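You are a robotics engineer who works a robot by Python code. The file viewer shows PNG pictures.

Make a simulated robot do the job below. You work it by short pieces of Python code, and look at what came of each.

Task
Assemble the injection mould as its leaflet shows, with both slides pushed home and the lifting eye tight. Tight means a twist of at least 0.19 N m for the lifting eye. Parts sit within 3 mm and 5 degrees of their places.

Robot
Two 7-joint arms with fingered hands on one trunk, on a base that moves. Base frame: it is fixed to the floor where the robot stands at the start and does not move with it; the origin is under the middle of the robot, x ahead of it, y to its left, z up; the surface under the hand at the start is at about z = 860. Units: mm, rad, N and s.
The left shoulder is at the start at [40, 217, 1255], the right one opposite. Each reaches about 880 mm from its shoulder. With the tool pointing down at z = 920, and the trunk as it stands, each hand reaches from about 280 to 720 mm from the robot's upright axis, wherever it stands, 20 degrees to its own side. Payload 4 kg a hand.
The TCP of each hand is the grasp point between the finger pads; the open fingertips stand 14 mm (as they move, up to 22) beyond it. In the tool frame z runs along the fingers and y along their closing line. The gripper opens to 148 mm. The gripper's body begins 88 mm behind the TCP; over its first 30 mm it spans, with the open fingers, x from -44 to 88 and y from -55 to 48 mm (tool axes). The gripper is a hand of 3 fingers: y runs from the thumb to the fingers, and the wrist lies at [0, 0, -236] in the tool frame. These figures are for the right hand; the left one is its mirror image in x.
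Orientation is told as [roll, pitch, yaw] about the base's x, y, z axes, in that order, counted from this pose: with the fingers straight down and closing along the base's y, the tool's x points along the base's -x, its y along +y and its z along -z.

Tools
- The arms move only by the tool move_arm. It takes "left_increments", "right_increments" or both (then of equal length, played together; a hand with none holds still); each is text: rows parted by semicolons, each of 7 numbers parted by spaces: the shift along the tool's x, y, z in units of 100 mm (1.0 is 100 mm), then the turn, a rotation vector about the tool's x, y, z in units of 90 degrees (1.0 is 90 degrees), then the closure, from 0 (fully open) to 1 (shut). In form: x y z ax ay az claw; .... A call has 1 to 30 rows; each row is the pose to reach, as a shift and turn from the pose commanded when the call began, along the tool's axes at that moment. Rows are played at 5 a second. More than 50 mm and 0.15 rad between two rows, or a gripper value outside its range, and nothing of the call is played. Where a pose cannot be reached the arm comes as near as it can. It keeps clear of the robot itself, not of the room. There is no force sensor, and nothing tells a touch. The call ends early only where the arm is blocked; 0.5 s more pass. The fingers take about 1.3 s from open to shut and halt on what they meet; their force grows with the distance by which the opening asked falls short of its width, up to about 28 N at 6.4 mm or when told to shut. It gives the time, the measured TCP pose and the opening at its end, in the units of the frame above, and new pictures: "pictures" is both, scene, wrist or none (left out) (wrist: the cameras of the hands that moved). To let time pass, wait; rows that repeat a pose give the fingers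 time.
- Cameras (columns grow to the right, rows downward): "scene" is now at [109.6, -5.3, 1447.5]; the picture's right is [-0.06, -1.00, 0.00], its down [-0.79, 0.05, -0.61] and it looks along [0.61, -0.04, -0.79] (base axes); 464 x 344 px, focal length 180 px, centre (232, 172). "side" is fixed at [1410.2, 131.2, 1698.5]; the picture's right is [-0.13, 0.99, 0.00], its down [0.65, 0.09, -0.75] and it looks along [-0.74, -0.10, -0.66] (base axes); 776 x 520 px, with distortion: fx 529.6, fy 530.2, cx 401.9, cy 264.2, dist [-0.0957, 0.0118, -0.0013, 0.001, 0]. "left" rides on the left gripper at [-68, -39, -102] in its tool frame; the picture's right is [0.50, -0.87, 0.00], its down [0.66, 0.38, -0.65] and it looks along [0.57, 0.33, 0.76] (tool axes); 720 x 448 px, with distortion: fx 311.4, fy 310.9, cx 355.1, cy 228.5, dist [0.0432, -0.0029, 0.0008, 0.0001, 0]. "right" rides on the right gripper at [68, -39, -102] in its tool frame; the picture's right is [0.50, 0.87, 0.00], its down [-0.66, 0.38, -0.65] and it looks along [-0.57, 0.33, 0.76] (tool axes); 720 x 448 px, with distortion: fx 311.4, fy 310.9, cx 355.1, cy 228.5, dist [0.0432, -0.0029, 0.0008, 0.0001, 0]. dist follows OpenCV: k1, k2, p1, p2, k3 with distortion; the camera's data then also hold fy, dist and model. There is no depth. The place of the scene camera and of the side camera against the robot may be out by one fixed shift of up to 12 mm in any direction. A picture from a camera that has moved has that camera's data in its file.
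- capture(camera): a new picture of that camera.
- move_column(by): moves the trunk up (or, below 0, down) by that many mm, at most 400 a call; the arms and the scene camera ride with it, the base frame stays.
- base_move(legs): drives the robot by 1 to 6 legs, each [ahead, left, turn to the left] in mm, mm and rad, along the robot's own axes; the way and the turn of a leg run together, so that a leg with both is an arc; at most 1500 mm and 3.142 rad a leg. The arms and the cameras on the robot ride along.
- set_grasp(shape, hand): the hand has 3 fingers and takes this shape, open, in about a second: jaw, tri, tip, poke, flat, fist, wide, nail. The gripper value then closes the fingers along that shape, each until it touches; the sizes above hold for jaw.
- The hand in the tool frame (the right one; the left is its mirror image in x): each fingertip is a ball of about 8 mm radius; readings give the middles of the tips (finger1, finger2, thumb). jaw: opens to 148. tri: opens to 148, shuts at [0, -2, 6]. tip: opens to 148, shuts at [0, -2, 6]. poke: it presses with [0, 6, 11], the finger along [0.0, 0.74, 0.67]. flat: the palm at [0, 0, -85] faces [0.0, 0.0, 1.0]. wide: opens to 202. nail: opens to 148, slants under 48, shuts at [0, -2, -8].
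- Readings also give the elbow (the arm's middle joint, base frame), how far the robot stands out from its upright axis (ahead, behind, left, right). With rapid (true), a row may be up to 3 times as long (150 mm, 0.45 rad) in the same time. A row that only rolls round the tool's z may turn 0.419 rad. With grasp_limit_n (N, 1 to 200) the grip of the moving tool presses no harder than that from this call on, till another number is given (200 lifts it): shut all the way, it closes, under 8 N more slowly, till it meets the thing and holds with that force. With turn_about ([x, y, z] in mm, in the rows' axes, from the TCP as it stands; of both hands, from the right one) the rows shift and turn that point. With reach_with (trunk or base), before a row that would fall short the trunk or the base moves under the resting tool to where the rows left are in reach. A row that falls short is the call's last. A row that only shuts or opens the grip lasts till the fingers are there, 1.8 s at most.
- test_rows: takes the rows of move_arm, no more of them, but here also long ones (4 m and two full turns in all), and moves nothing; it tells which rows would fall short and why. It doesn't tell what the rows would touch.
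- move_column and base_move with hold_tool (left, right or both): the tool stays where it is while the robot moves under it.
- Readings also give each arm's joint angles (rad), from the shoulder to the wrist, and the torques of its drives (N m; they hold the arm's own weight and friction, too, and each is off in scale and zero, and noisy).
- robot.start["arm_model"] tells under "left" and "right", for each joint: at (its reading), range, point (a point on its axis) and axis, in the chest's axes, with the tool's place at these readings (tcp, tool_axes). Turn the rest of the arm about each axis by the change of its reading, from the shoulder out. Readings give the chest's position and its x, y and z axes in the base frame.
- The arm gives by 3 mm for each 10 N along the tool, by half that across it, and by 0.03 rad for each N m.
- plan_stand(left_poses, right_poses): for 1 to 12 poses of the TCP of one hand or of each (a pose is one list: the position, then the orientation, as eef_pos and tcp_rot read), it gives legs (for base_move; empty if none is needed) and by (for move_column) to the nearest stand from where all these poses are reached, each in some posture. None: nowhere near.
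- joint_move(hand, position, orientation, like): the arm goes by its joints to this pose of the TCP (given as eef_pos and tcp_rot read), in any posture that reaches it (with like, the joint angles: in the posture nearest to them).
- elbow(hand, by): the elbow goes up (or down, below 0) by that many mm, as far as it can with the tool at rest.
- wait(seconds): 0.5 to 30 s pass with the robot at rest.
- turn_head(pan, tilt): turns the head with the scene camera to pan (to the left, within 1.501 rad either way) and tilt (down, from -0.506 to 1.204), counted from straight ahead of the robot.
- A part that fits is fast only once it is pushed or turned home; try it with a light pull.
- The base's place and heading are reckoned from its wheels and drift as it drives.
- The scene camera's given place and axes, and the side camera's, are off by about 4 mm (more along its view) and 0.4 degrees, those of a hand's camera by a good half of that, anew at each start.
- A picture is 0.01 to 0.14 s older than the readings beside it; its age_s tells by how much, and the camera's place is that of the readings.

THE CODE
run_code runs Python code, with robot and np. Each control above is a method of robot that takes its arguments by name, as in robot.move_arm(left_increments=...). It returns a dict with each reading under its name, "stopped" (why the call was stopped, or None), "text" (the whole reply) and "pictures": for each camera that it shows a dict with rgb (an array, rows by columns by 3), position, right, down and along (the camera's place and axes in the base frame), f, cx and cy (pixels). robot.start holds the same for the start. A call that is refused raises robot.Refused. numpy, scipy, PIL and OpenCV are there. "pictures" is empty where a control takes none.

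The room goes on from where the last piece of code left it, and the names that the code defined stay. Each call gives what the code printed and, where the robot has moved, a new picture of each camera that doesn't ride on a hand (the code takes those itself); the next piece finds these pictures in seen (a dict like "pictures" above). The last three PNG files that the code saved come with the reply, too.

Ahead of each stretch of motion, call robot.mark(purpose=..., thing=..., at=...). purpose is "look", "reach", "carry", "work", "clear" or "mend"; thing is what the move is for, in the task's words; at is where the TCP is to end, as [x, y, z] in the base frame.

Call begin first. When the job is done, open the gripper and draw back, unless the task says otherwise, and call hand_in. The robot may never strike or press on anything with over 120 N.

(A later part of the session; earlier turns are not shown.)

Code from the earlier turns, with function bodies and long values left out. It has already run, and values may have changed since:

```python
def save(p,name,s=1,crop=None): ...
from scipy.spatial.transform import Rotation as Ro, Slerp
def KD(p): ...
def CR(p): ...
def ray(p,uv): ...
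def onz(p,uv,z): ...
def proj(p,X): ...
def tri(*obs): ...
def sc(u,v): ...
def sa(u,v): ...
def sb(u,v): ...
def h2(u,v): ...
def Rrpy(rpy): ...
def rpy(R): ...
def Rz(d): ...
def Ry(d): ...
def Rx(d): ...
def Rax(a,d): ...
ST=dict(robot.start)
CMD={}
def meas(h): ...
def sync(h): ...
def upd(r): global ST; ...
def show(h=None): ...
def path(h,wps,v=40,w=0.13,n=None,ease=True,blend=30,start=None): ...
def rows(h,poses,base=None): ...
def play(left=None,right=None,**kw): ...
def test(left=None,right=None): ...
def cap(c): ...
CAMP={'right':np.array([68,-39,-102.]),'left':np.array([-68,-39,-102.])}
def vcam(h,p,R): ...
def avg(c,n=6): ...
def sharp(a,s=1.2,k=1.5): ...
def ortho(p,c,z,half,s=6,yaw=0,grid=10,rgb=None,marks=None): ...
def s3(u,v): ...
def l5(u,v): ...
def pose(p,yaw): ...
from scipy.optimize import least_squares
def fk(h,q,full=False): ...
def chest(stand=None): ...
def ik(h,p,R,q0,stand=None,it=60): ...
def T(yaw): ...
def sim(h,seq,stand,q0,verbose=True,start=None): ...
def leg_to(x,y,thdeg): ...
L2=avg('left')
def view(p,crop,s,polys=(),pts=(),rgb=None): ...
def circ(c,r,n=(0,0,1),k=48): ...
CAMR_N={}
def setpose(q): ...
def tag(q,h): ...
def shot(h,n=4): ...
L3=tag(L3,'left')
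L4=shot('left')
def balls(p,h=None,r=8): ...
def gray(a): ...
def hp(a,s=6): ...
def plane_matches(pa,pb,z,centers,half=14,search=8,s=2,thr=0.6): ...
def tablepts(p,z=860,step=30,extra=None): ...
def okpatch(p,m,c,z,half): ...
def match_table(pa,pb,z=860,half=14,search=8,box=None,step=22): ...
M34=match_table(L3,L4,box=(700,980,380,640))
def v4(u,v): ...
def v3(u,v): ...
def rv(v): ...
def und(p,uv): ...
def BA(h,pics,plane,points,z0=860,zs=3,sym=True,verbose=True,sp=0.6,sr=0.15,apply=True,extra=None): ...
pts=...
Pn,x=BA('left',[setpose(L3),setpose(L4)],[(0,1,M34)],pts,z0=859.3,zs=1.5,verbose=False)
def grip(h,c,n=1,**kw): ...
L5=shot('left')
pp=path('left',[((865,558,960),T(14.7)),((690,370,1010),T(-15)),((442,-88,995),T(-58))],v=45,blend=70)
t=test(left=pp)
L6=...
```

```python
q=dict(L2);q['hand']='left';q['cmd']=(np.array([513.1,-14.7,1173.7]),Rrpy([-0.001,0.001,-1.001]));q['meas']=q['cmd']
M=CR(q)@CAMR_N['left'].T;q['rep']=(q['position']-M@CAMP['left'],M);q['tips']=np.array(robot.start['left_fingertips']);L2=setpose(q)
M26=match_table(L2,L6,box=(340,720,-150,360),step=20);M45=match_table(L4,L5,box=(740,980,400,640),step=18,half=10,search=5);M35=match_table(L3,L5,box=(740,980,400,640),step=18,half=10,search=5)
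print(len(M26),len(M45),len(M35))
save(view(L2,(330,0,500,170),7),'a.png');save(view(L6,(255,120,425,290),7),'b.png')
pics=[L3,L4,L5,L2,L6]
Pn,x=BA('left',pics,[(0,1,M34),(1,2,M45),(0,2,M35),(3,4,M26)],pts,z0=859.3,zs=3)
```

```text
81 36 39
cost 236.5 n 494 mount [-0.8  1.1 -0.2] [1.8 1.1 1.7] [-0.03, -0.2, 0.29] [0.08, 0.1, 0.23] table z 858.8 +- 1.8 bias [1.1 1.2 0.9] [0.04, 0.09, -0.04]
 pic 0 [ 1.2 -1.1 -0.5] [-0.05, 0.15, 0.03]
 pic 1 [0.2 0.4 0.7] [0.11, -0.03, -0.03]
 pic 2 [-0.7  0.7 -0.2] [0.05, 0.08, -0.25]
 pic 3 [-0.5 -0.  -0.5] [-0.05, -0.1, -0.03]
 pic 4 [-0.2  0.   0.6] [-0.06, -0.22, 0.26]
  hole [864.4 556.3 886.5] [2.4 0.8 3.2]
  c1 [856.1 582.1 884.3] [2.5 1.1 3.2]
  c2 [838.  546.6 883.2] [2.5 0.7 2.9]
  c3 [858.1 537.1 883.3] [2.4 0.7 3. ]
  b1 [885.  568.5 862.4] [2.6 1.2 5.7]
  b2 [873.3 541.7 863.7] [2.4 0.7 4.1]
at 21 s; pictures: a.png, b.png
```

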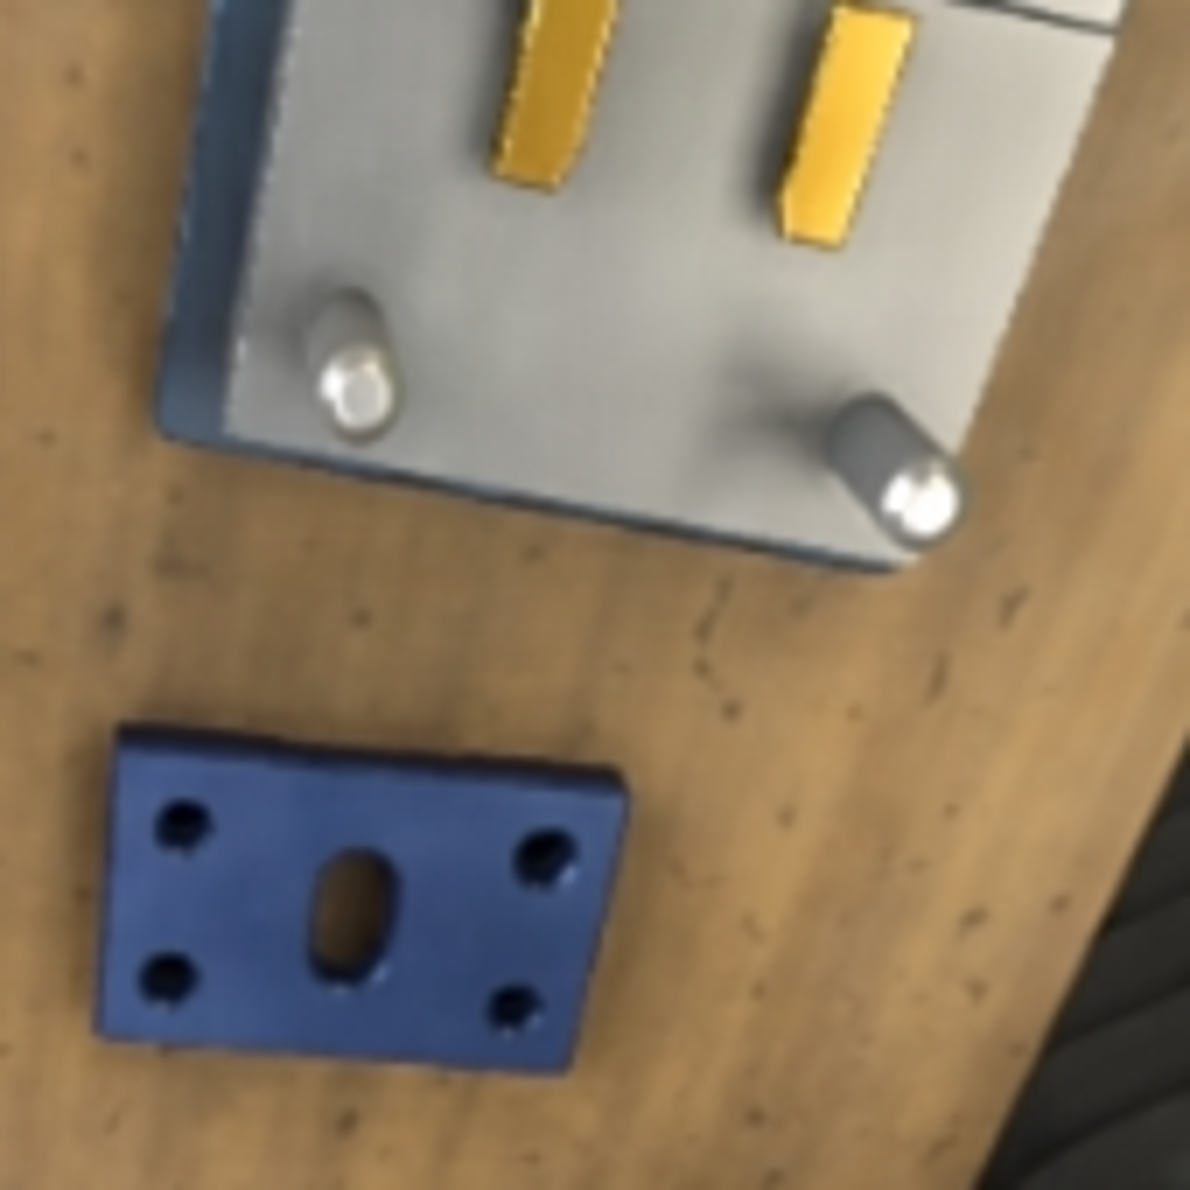

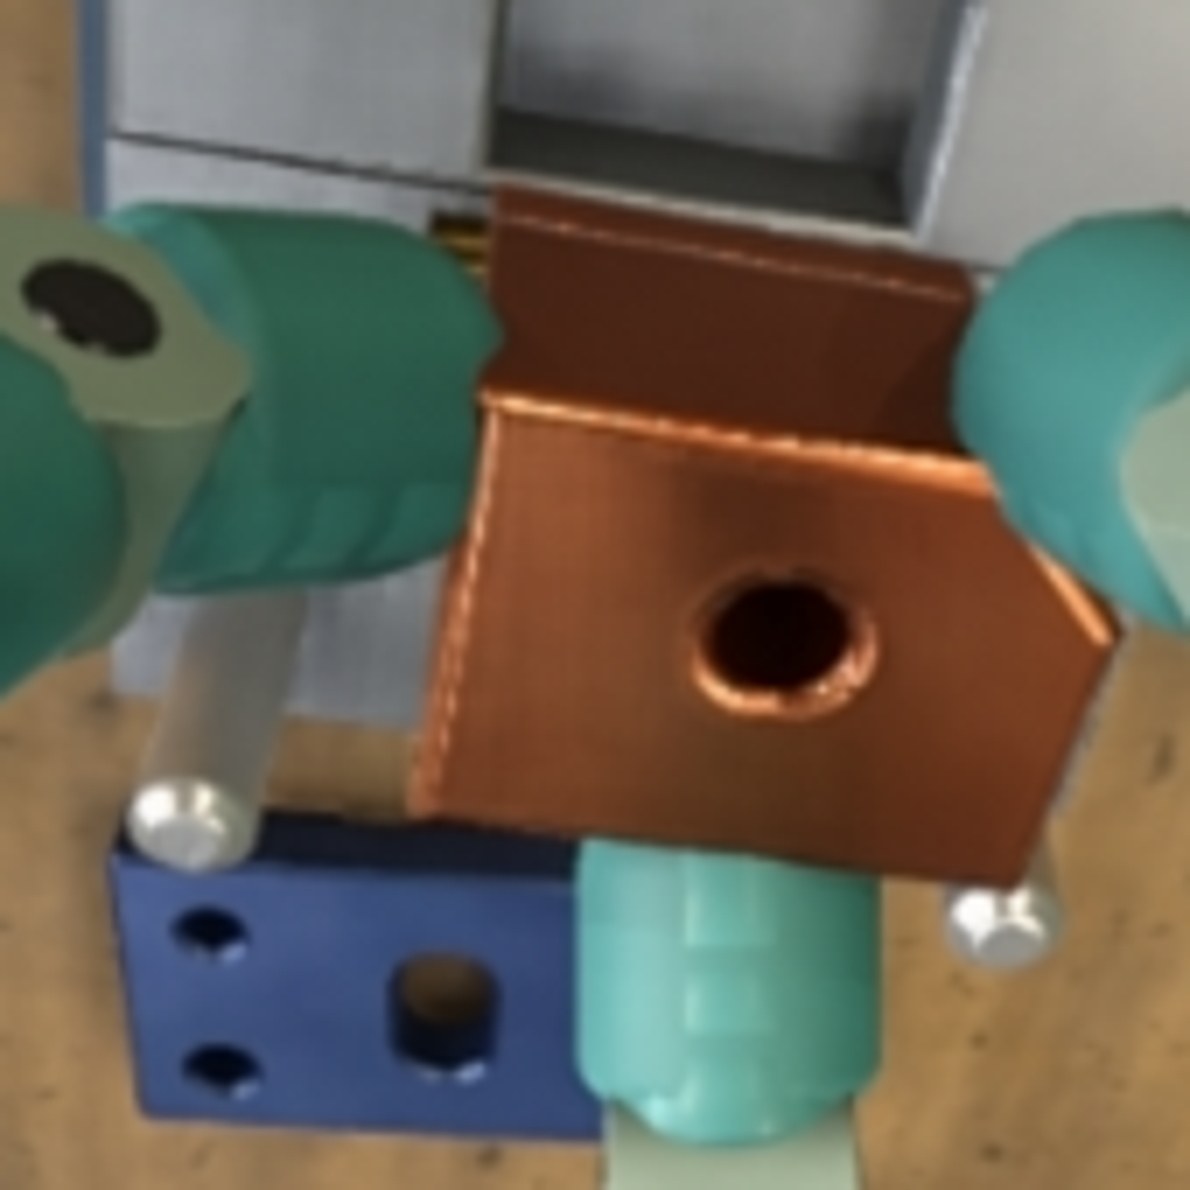

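```python
def vw(crop,s): return lambda u,v:(crop[0]+(u+.5)/s-.5,crop[1]+(v+.5)/s-.5)
A2=vw((330,0),7);B6=vw((255,120),7);V5=vw((220,110),5)
print('corner FL',tri((L2,A2(226,432)),(L6,B6(112,690))))
print('pil FL',tri((L2,A2(362,398)),(L6,B6(190,840))),'pil NL',tri((L2,A2(926,510)),(L6,B6(1002,944))))
print('line end',tri((L2,A2(1115,32)),(L6,h2(876,311))))
print('plate eye hole',tri((L2,h2(466,112)),(L6,h2(167,442))),'ctr',tri((L2,h2(477,254)),(L6,h2(230,570))))
def pnp(p,obs,c0,yaw0,sig=(5,5,5,3,3,10),spx=0.35,R0_=None,verbose=True):
    X=np.array([o[0] for o in obs],float);uv=np.array([o[1] for o in obs],float);Rb=Rz(yaw0) if R0_ is None else R0_
    def f(x):
        return np.r_[((proj(p,X@(rv(np.radians(x[3:]))@Rb).T+c0+x[:3])-uv)/spx).ravel(),x/np.array(sig)]
    s=least_squares(f,np.zeros(6));sd=np.sqrt(np.diag(np.linalg.inv(s.jac.T@s.jac)));R=rv(np.radians(s.x[3:]))@Rb
    if verbose: print('pnp c',np.array(c0)+s.x[:3],'rpy',np.round(Ro.from_matrix(R).as_euler('xyz',degrees=True),2).tolist(),'sd',sd,'res',np.round(s.fun[:-6]*spx,1).tolist())
    return np.array(c0)+s.x[:3],R
for H in (24,26):
    o5=[((-20,-16,-0.7),V5(461,637)),((20,-16,-0.7),V5(888,698)),((20,6,-0.7),V5(962,512)),((-20,16,-0.7),V5(498,340)),((-19.5,15.5,-H),V5(525,192)),((9.8,15.5,-H),V5(852,247)),((0,0,0),V5(719,519))]
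    pnp(L5,o5,(861.7,557.5,884),244.7)
    o6=[((-20,-16,-0.7),B6(408,812)),((20,-16,-0.7),B6(1020,890)),((20,6,-0.7),B6(1122,635)),((-20,16,-0.7),B6(478,398)),((-19.5,15.5,-H),B6(497,183)),((9.8,15.5,-H),B6(966,265)),((0,0,0),B6(783,642))]
    pnp(L6,o6,(440,-85,994),172)
Mc=np.array([436.9,-104.2]);Myaw=-8.0
save(ortho(L6,Mc,906,(60,50),12,Myaw,grid=5),'a.png')
```

```text
corner FL (array([508.2, -10.7, 907.2]), [0.0, 0.0])
pil FL (array([491.1, -24. , 945.5]), [0.1, 0.1]) pil NL (array([412.2, -13.1, 945.6]), [0.0, 0.0])
line end (array([384.4, -61. , 890.4]), [0.6, 0.6])
plate eye hole (array([639.3, -12.2, 918.8]), [0.2, 0.2]) ctr (array([649.8,  61.2, 918.8]), [0.8, 0.8])
pnp c [861.3 559.2 884.5] rpy [1.2, 0.58, -116.52] sd [0.2 0.1 0.3 0.3 0.4 0.3] res [-0.3, -0.7, 0.6, -1.5, 0.4, -0.5, 0.2, -1.2, 0.1, 0.3, -0.2, 0.3, -0.9, 3.3]
pnp c [439.6 -86.  995.6] rpy [1.89, 2.38, 170.65] sd [0.1 0.2 0.3 0.3 0.3 0.2] res [0.6, -0.4, -0.3, -1.0, 0.7, -0.7, -0.1, -1.5, 0.7, 0.2, -0.7, -0.5, -0.9, 3.9]
pnp c [860.6 559.5 883.6] rpy [-0.24, 0.03, -116.19] sd [0.2 0.1 0.3 0.3 0.3 0.3] res [0.2, -0.1, 0.6, -0.8, -0.2, -0.5, 0.4, -1.3, 0.9, -0.2, -0.9, -0.4, -1.0, 3.4]
pnp c [439.6 -85.2 994.6] rpy [0.41, 1.69, 171.0] sd [0.1 0.2 0.3 0.3 0.3 0.2] res [1.2, 0.1, -0.2, -0.3, 0.1, -0.6, 0.0, -1.7, 1.5, -0.2, -1.6, -1.2, -1.0, 4.0]
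at 21 s; pictures: a.png
```

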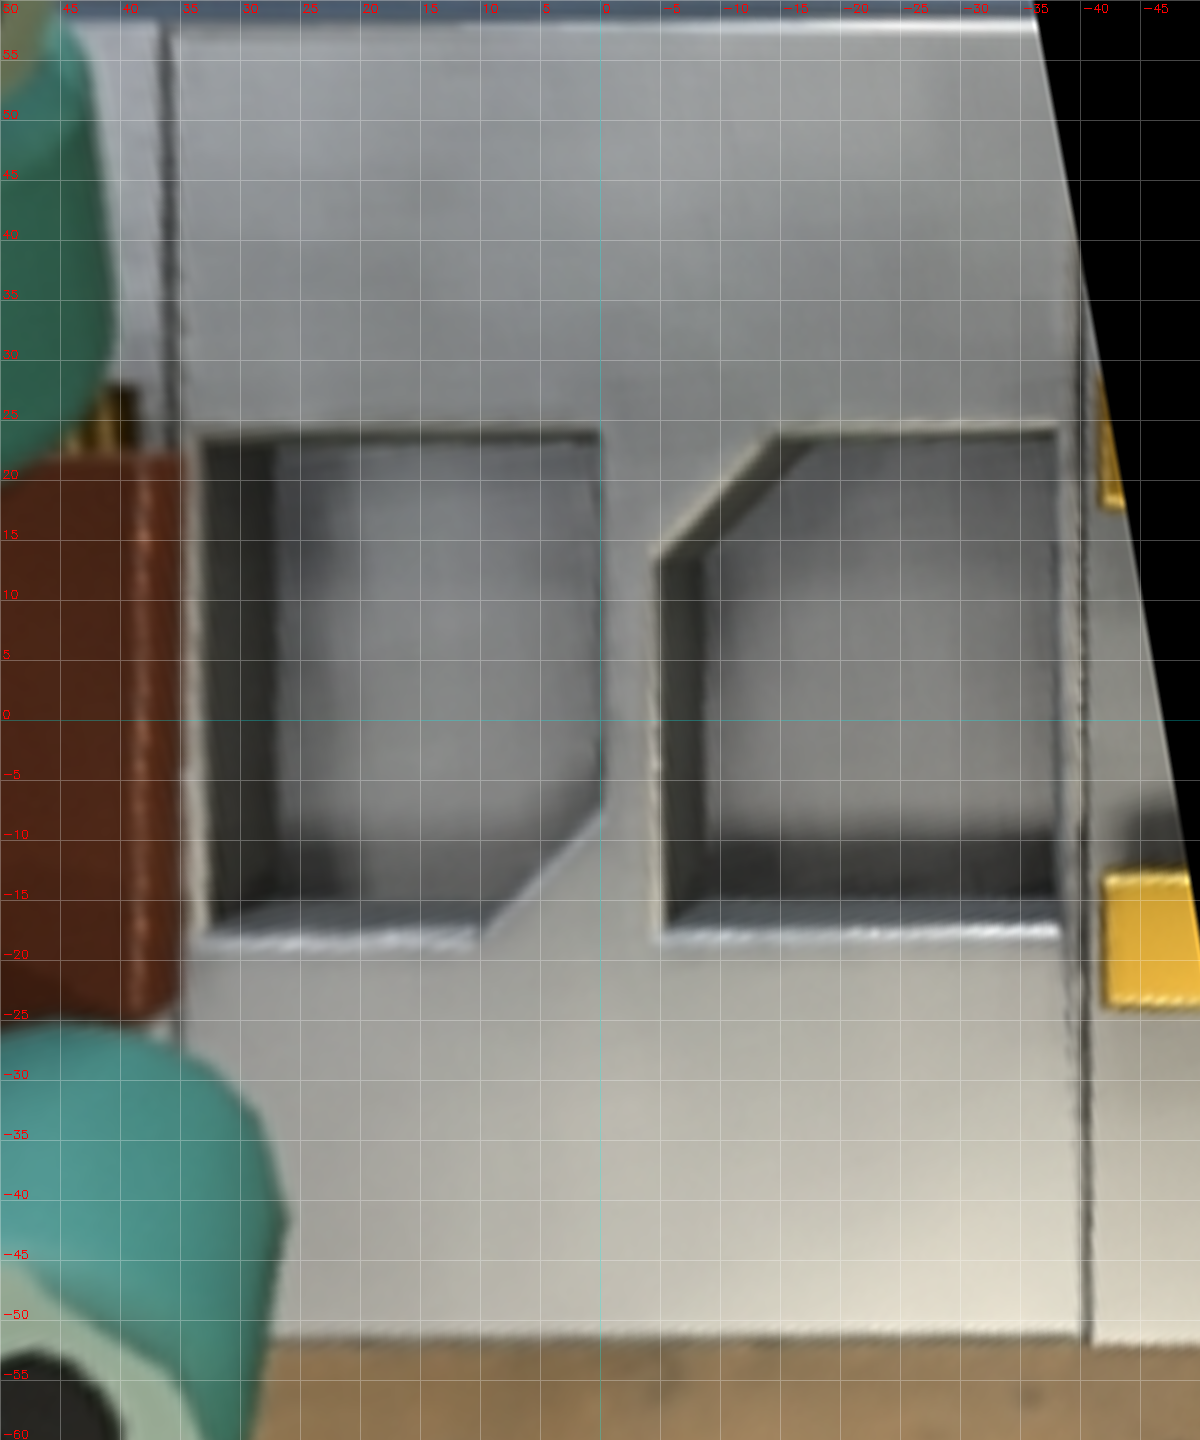

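```python
from scipy.ndimage import map_coordinates
def seg(a,b,n=8,t0=0.1,t1=0.9):
    a=np.array(a,float);b=np.array(b,float);return [(a+(b-a)*t,(b-a)/np.linalg.norm(b-a)) for t in np.linspace(t0,t1,n)]
def arc(c,r,a0,a1,n=12):
    return [(np.array(c,float)+r*np.array([np.cos(t),np.sin(t),0]),np.array([-np.sin(t),np.cos(t),0])) for t in np.radians(np.linspace(a0,a1,n))]
def chan(p,kind):
    a=p['rgb'].astype(float)
    if kind=='rgb': return a
    if kind=='red': return ((a[...,0]-a[...,1])/(a.sum(-1)+30)*400)[...,None]
    if kind=='blue': return ((a[...,2]-a[...,0])/(a.sum(-1)+30)*400)[...,None]
    if kind=='g': return a.mean(-1)[...,None]
def edgefit(p,S,c0,R_0,sig=(5,5,5,3,3,10),rng=(2.5,1.5,1.2),kind='rgb',spx=0.3,verbose=True,ming=4,mode='edge'):
    """S: samples (point,tangent[,kind[,mode]]) in the part frame"""
    X=np.array([s[0] for s in S]);Tn=np.array([s[1] for s in S]);x=np.zeros(6);c0=np.array(c0,float);ims={}
    def W(x,Y): return Y@(rv(np.radians(x[3:]))@R_0).T+c0+x[:3]
    for rr in rng:
        uv=proj(p,W(x,X));t=proj(p,W(x,X+Tn*0.5))-uv;t/=np.linalg.norm(t,axis=1)[:,None];nn=np.c_[-t[:,1],t[:,0]]
        ds=np.arange(-rr,rr+1e-6,0.1);obs=[];ok=[]
        for i in range(len(X)):
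            kd=S[i][2] if len(S[i])>2 else kind; md=S[i][3] if len(S[i])>3 else mode
            if kd not in ims: ims[kd]=chan(p,kd)
            im=ims[kd]
            def prof(o): 
                return np.mean([np.stack([map_coordinates(im[...,k],[(uv[i,1]+nn[i,1]*(ds+o)+t[i,1]*l),(uv[i,0]+nn[i,0]*(ds+o)+t[i,0]*l)],order=1,mode='nearest') for k in range(im.shape[2])],-1) for l in(-1.5,-0.75,0,0.75,1.5)],0)
            if md=='edge': g=np.linalg.norm(prof(0.6)-prof(-0.6),axis=1)
            else: g=(prof(0)-0.5*prof(1.3)-0.5*prof(-1.3)).mean(-1)*(1 if md=='ridge' else -1)
            j=g.argmax();w=np.clip(g-0.8*g[j],0,None)*(np.abs(ds-ds[j])<0.9)
            ok.append(g[j]>ming and 0<j<len(ds)-1);obs.append(uv[i]+nn[i]*((w@ds)/w.sum() if w.sum()>0 else 0))
        obs=np.array(obs);ok=np.array(ok)
        def f(x):
            e=(((proj(p,W(x,X))-obs)*nn).sum(1)/spx)[ok];return np.r_[e/np.sqrt(np.sqrt(1+(e/1.5)**2)),x/np.array(sig)]
        s=least_squares(f,x);x=s.x
    sd=np.sqrt(np.diag(np.linalg.inv(s.jac.T@s.jac)));R=rv(np.radians(x[3:]))@R_0
    e=((proj(p,W(x,X))-obs)*nn).sum(1)
    if verbose: print('fit c',np.round(c0+x[:3],2).tolist(),'rpy',np.round(Ro.from_matrix(R).as_euler('xyz',degrees=True),2).tolist(),'sd',np.round(sd,2).tolist(),'n',ok.sum(),'/',len(ok),'rms %.2f'%np.sqrt(np.mean(e[ok]**2)))
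    edgefit.e=np.where(ok,e,np.nan)
    return c0+x[:3],R
def poly(Pts,c,R,close=True,col=(0,255,0)):
    Q=np.array(list(Pts)+([Pts[0]] if close else []),float)
    Q=np.concatenate([np.linspace(a,b,8) for a,b in zip(Q[:-1],Q[1:])]);return (Q@R.T+c,col)
def insP(z,i=0): return [(-20+i,-16+i,z),(20-i,-16+i,z),(20-i,6-i*.41,z),(10-i*.41,16-i,z),(-20+i,16-i,z)]
HI=25.5
def ins_draw(c,R): return [poly(insP(-0.8),c,R),poly(insP(-HI,0.5),c,R,col=(255,255,0)),(circ((0,1.8,0),5.9)@R.T+c,(0,255,0))]
def K(S,*k): return [(a,b,*k) for a,b in S]
SI=K(seg((-20,-16,-.8),(20,-16,-.8),12),'red')+K(seg((20,-16,-.8),(20,6,-.8),8),'red')+K(seg((-20,-16,-.8),(-20,16,-.8),6,0.05,0.45),'red')+K(seg((-19.5,15.5,-HI),(9.8,15.5,-HI),10),'red')+K(seg((-20,15.6,-.4),(10,15.6,-.4),10),'g','ridge')+K(seg((-20,16,-HI+3),(-20,16,-12),3),'red')
c5,R5=edgefit(L5,SI,(861,559.3,884),Rz(243.6));print(np.round(edgefit.e,1))
c6,R6=edgefit(L6,SI,(439.6,-85.6,995),Ry(2)@Rx(1)@Rz(170.8));print(np.round(edgefit.e,1))
save(np.hstack([view(L5,(300,135,425,260),6,ins_draw(c5,R5)),view(L6,(300,135,425,260),6,ins_draw(c6,R6))]),'a.png')
```

```text
fit c [860.93, 559.56, 884.43] rpy [0.3, 0.08, -116.38] sd [0.11, 0.1, 0.15, 0.49, 0.25, 0.36] n 48 / 49 rms 0.36
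[ 0.1 -0.2 -0.  -0.2  0.6  0.9  0.8  0.5  0.3 -0.2 -0.4 -0.6  0.   0.2  0.2  0.1 -0.1 -0.1 -0.3 -0.4 -0.1  0.2  0.5 -0.7  nan  0.2  0.1 -0.1  0.   0.1 -0.
 -0.1  0.   0.1 -0.1 -0.2 -0.4 -0.2 -0.2 -0.2  0.1  0.1  0.   0.2  0.5  0.6  0.1  1.  -0.7]
fit c [440.18, -84.75, 994.12] rpy [0.4, -0.21, 171.75] sd [0.09, 0.11, 0.16, 0.15, 0.57, 0.35] n 46 / 49 rms 0.30
[ nan  nan  nan  0.   0.1  0.2  0.6  0.3 -0.1 -0.3  0.   0.2 -0.1  0.   0.1 -0.  -0.  -0.1 -0.2 -0.5 -0.   0.7  0.1  0.3  0.3  0.   0.  -0.  -0.1 -0.1 -0.
 -0.  -0.2 -0.1 -0.  -0.  -0.1 -0.2 -0.1 -0.  -0.1 -0.3 -0.   0.6  0.8  0.8 -0.2  0.6  0.5]
at 21 s; pictures: a.png
```

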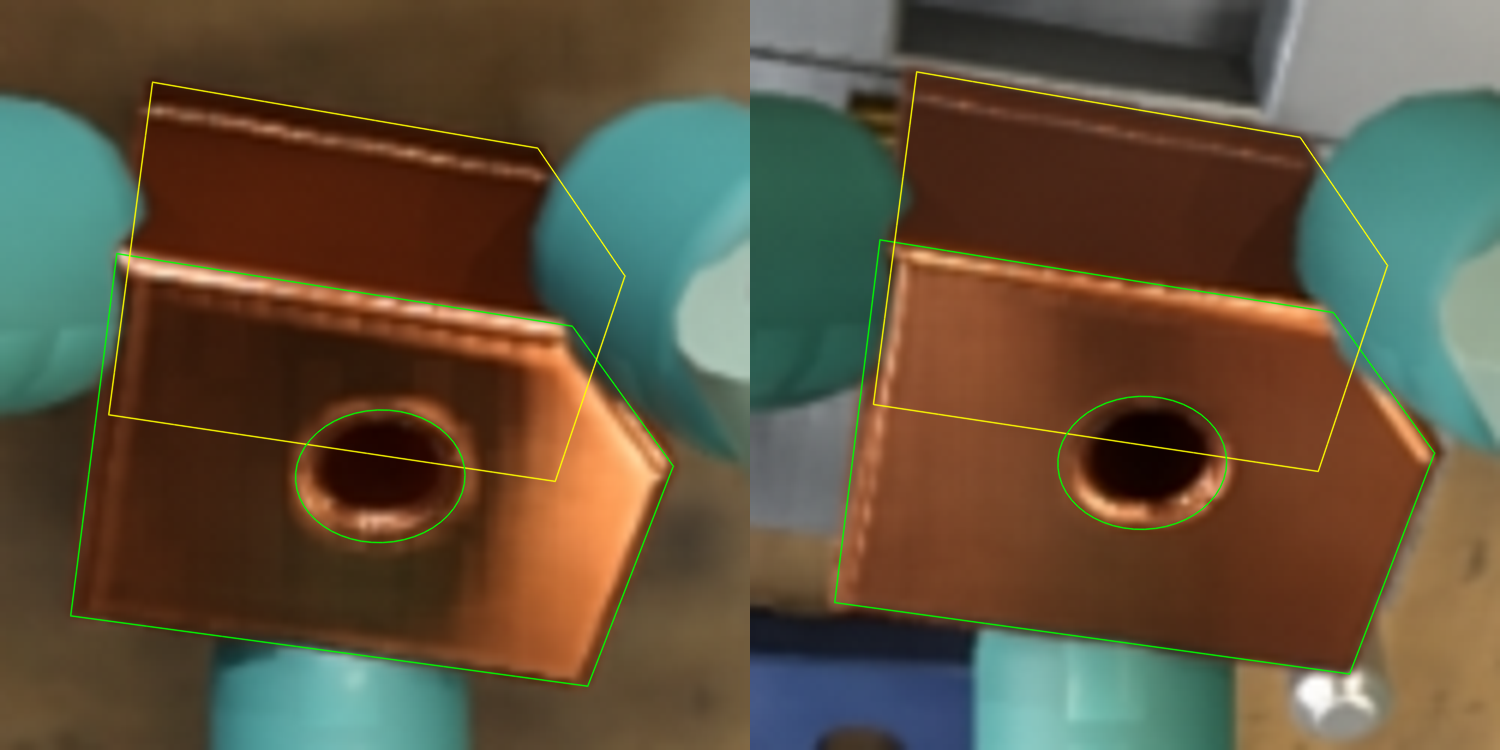

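```python
play(left=path('left',[((443.9,-91.6,937.5),T(-57.2))],v=22))
L7=shot('left')
d=L7['cmd'][0]-L6['cmd'][0]
c7,R7=edgefit(L7,SI,c6+d,Rz(0.8)@R6)
def pockP(sg,z=0,o=0): # mould frame; sg=+1 left pocket
    Q=np.array([(-20.7-o,-16.65-o,z),(20.7+o,-16.65-o,z),(20.7+o,6.3+o*.41,z),(10.3+o*.41,16.65+o,z),(-20.7-o,16.65+o,z)])
    return (Q+[0,-19.1,0])*[-sg,-sg,1]
MC=np.array([439.5,-107.2,906]);MR=Rz(-7.7)
save(view(L7,(230,20,490,280),5,ins_draw(c7,R7)+[poly(pockP(1),MC,MR,col=(255,0,0)),poly(pockP(-1),MC,MR,col=(255,0,0))]),'a.png')
save(ortho(L7,MC,906,(60,55),12,-7.7,grid=5),'b.png')
```

```text
shot left cmd [443.9 -91.6 937.5] meas-cmd [0.6 2.1 0. ] pic-cmd [2.4 1.8 0.2] rot [0.32, -0.07, -0.04] [0.25, -0.11, -0.05] w 32.3
fit c [441.53, -88.74, 936.63] rpy [0.32, 1.37, 171.95] sd [0.07, 0.1, 0.15, 0.15, 0.45, 0.29] n 48 / 49 rms 0.31
at 24 s; pictures: scene, side, a.png, b.png
```

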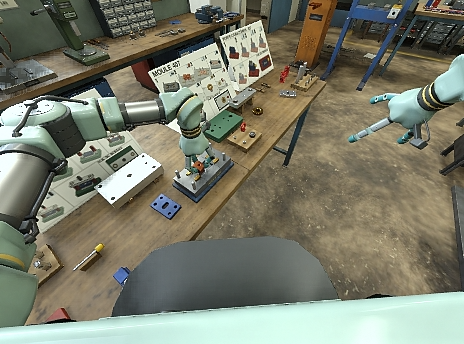

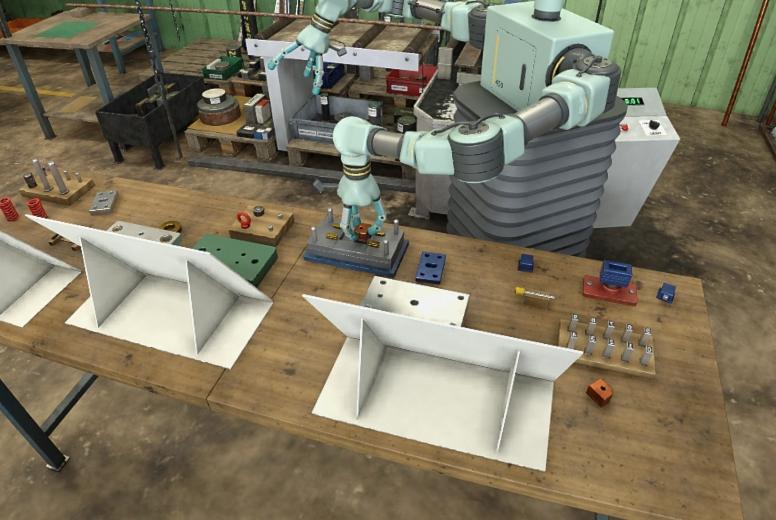

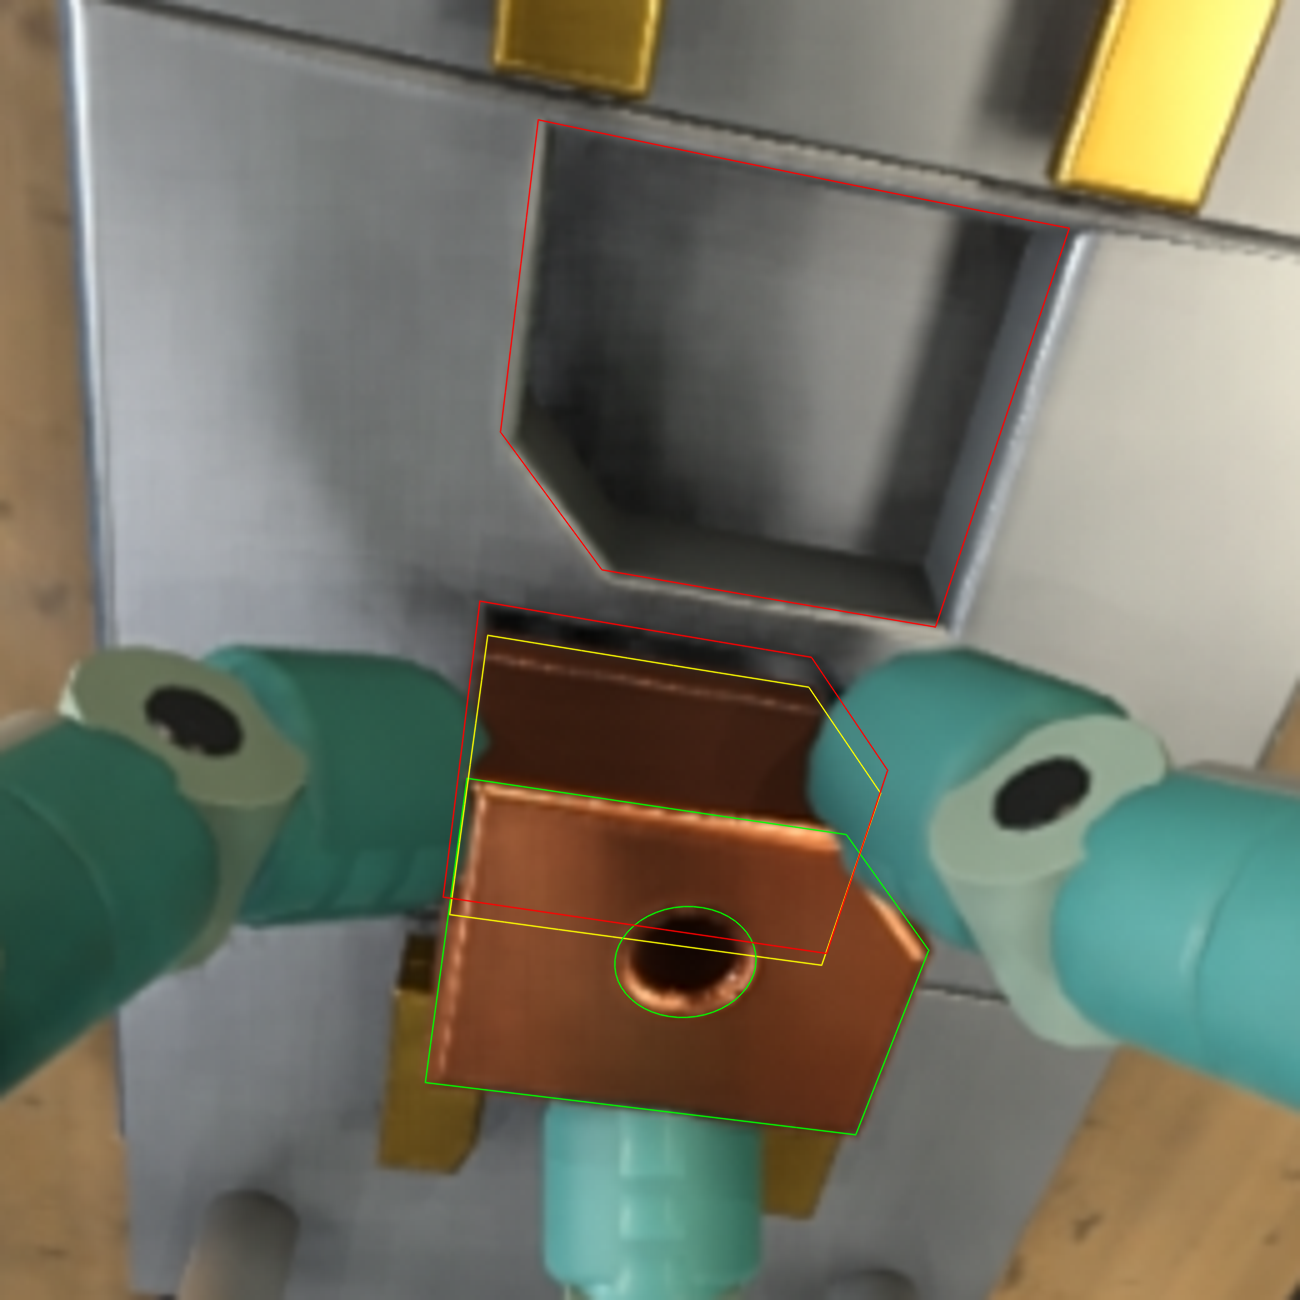

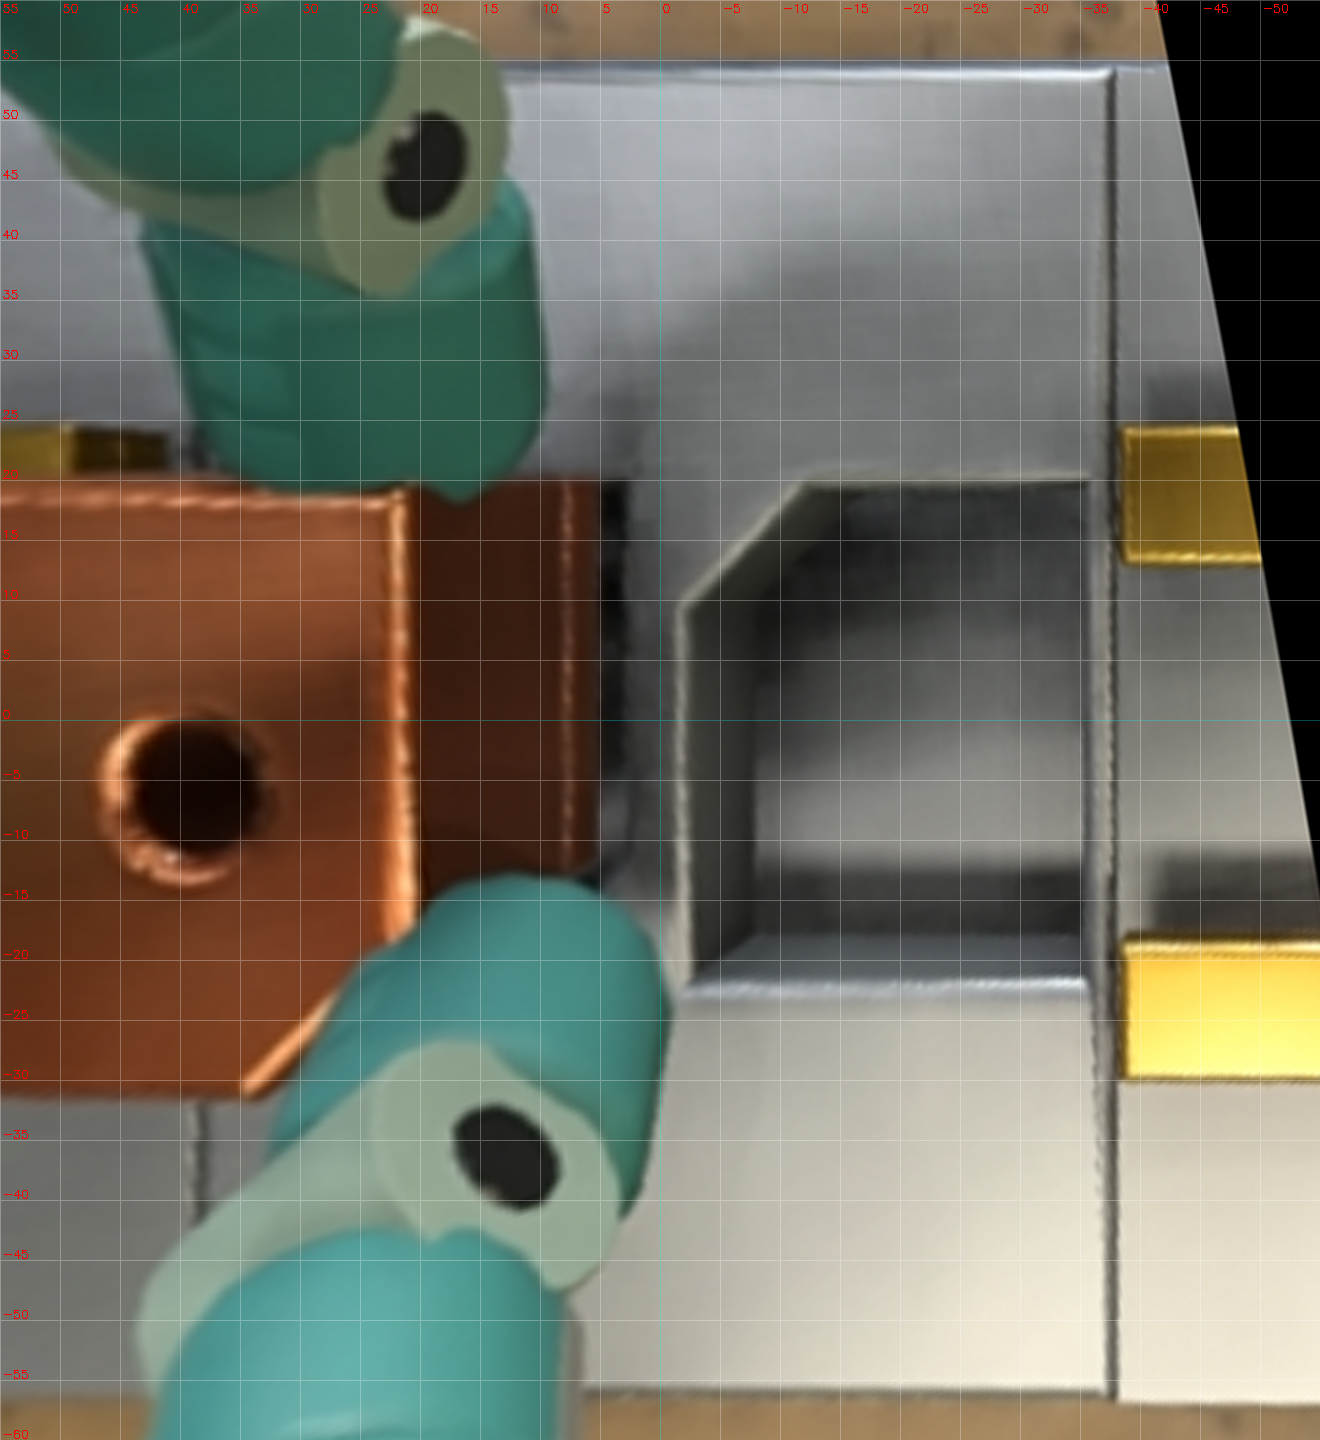

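```python
play(left=path('left',[((444.0,-91.3,922),T(-56.9))],n=5))
L8=shot('left');print(ST['left_fingertips'],ST['left_joint torques'])
c8,R8=edgefit(L8,SI[:26]+SI[36:46],c7+L8['cmd'][0]-L7['cmd'][0],R7)
MC=np.array([438.7,-107.1,907.2])
save(view(L8,(230,20,490,280),5,ins_draw(c8,R8)+[poly(pockP(1),MC,MR,col=(255,0,0)),poly(pockP(-1),MC,MR,col=(255,0,0))]),'a.png')
```

```text
shot left cmd [444.  -91.3 922. ] meas-cmd [0.  1.8 1.7] pic-cmd [0.5 3.6 1. ] rot [0.32, -0.07, -0.34] [0.33, -0.08, -0.37] w 32.4
[[-20.1, 10.7, 5.1], [19.5, 11.0, 4.8], [-0.4, -24.0, 6.2]] [20.37, 1.37, 7.21, 1.19, -0.33, -0.36, -0.05]
fit c [442.01, -91.22, 924.49] rpy [2.23, 2.89, 172.48] sd [0.09, 0.21, 0.27, 0.28, 0.55, 0.41] n 36 / 36 rms 0.32
at 25 s; pictures: scene, side, a.png
```

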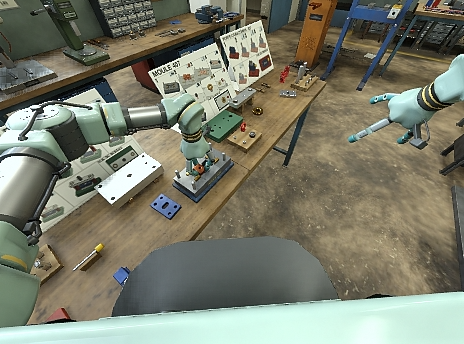

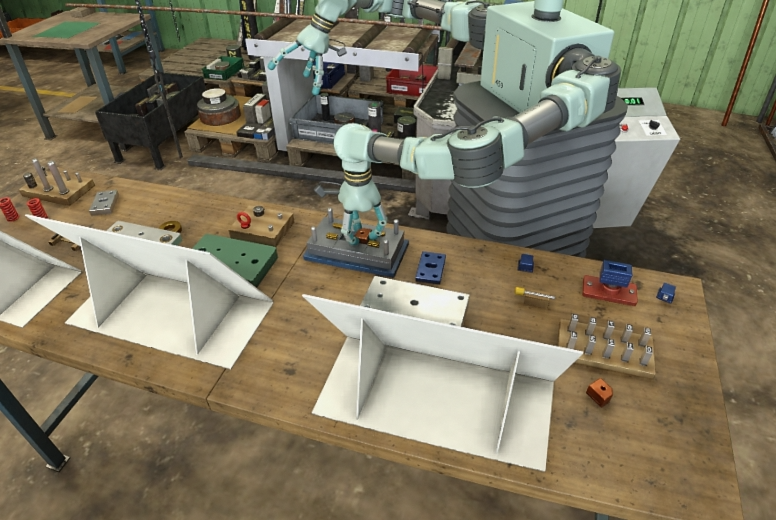

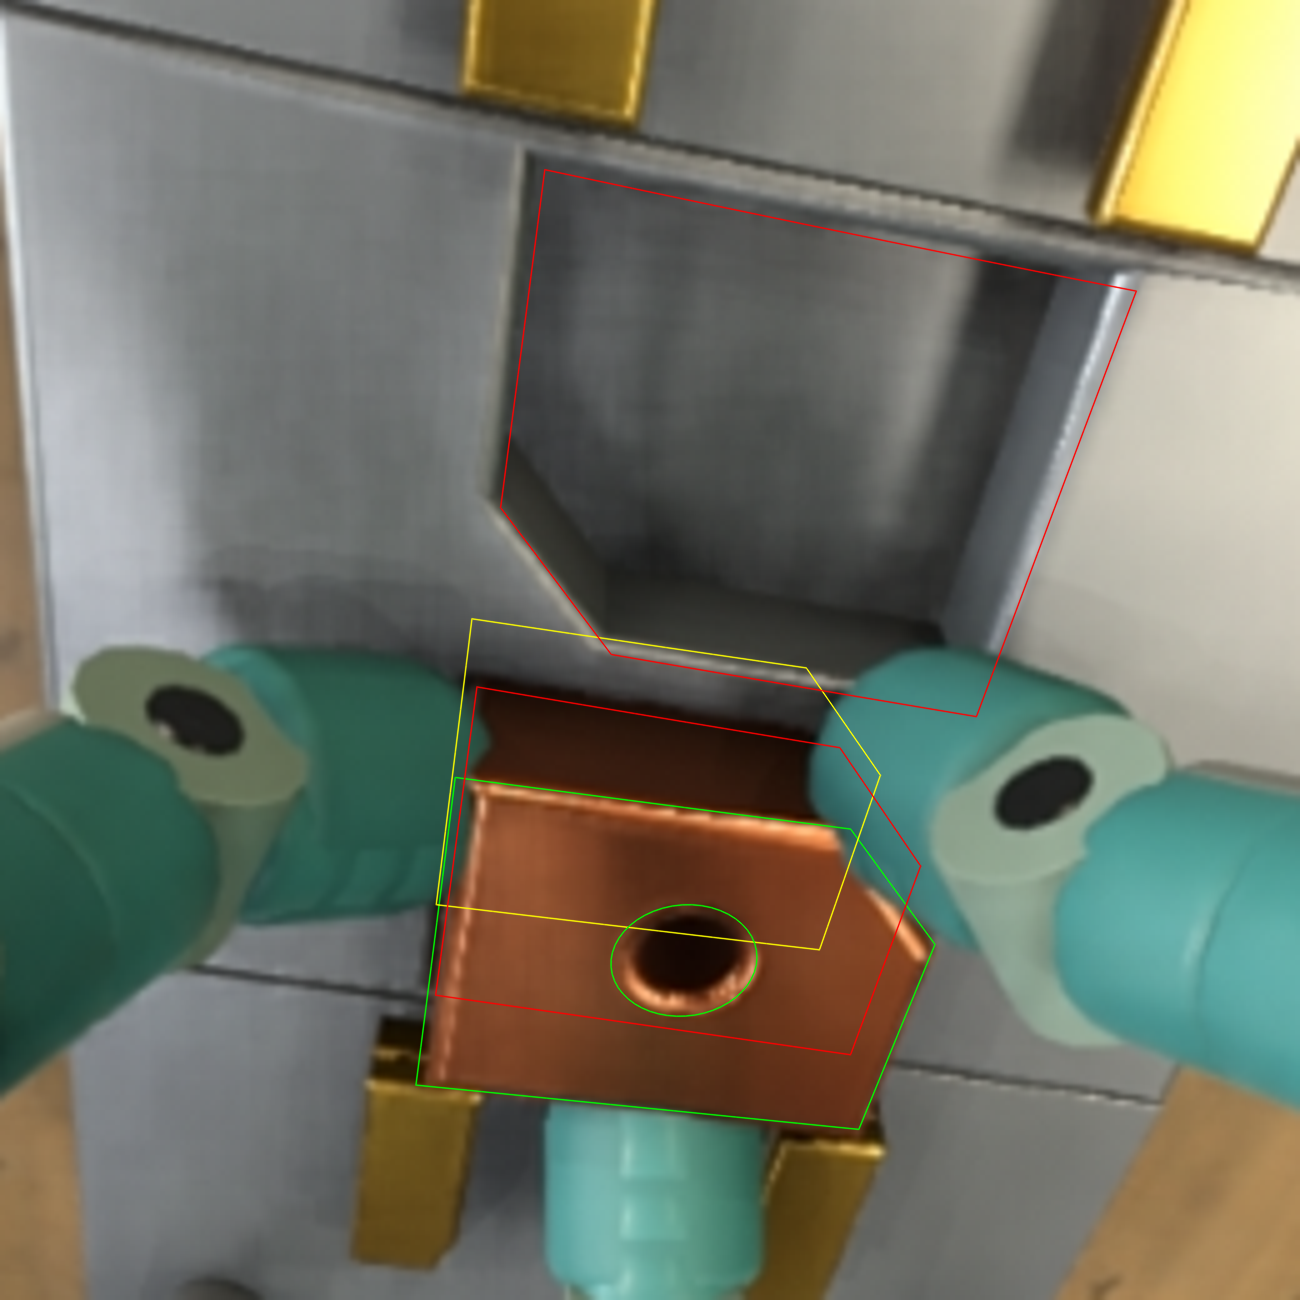

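```python
robot.mark(purpose='clear',thing='the first insert',at=[444,-91,975])
grip('left',0.68)
play(left=path('left',[((444,-91,975),None,0.6)],v=25))
L9=shot('left')
save(view(L9,(230,0,490,260),5,[poly(pockP(1),MC,MR,col=(255,0,0)),poly(pockP(-1),MC,MR,col=(255,0,0))]+ins_draw(MC+MR@np.array([0,19.1,11.5]),MR@Rz(180))),'a.png')
```

```text
shot left cmd [444. -91. 975.] meas-cmd [0.9 2.3 1.1] pic-cmd [0.9 2.2 1. ] rot [0.22, -0.13, -0.34] [0.25, -0.19, -0.34] w 58.9
at 28 s; pictures: scene, side, a.png
```

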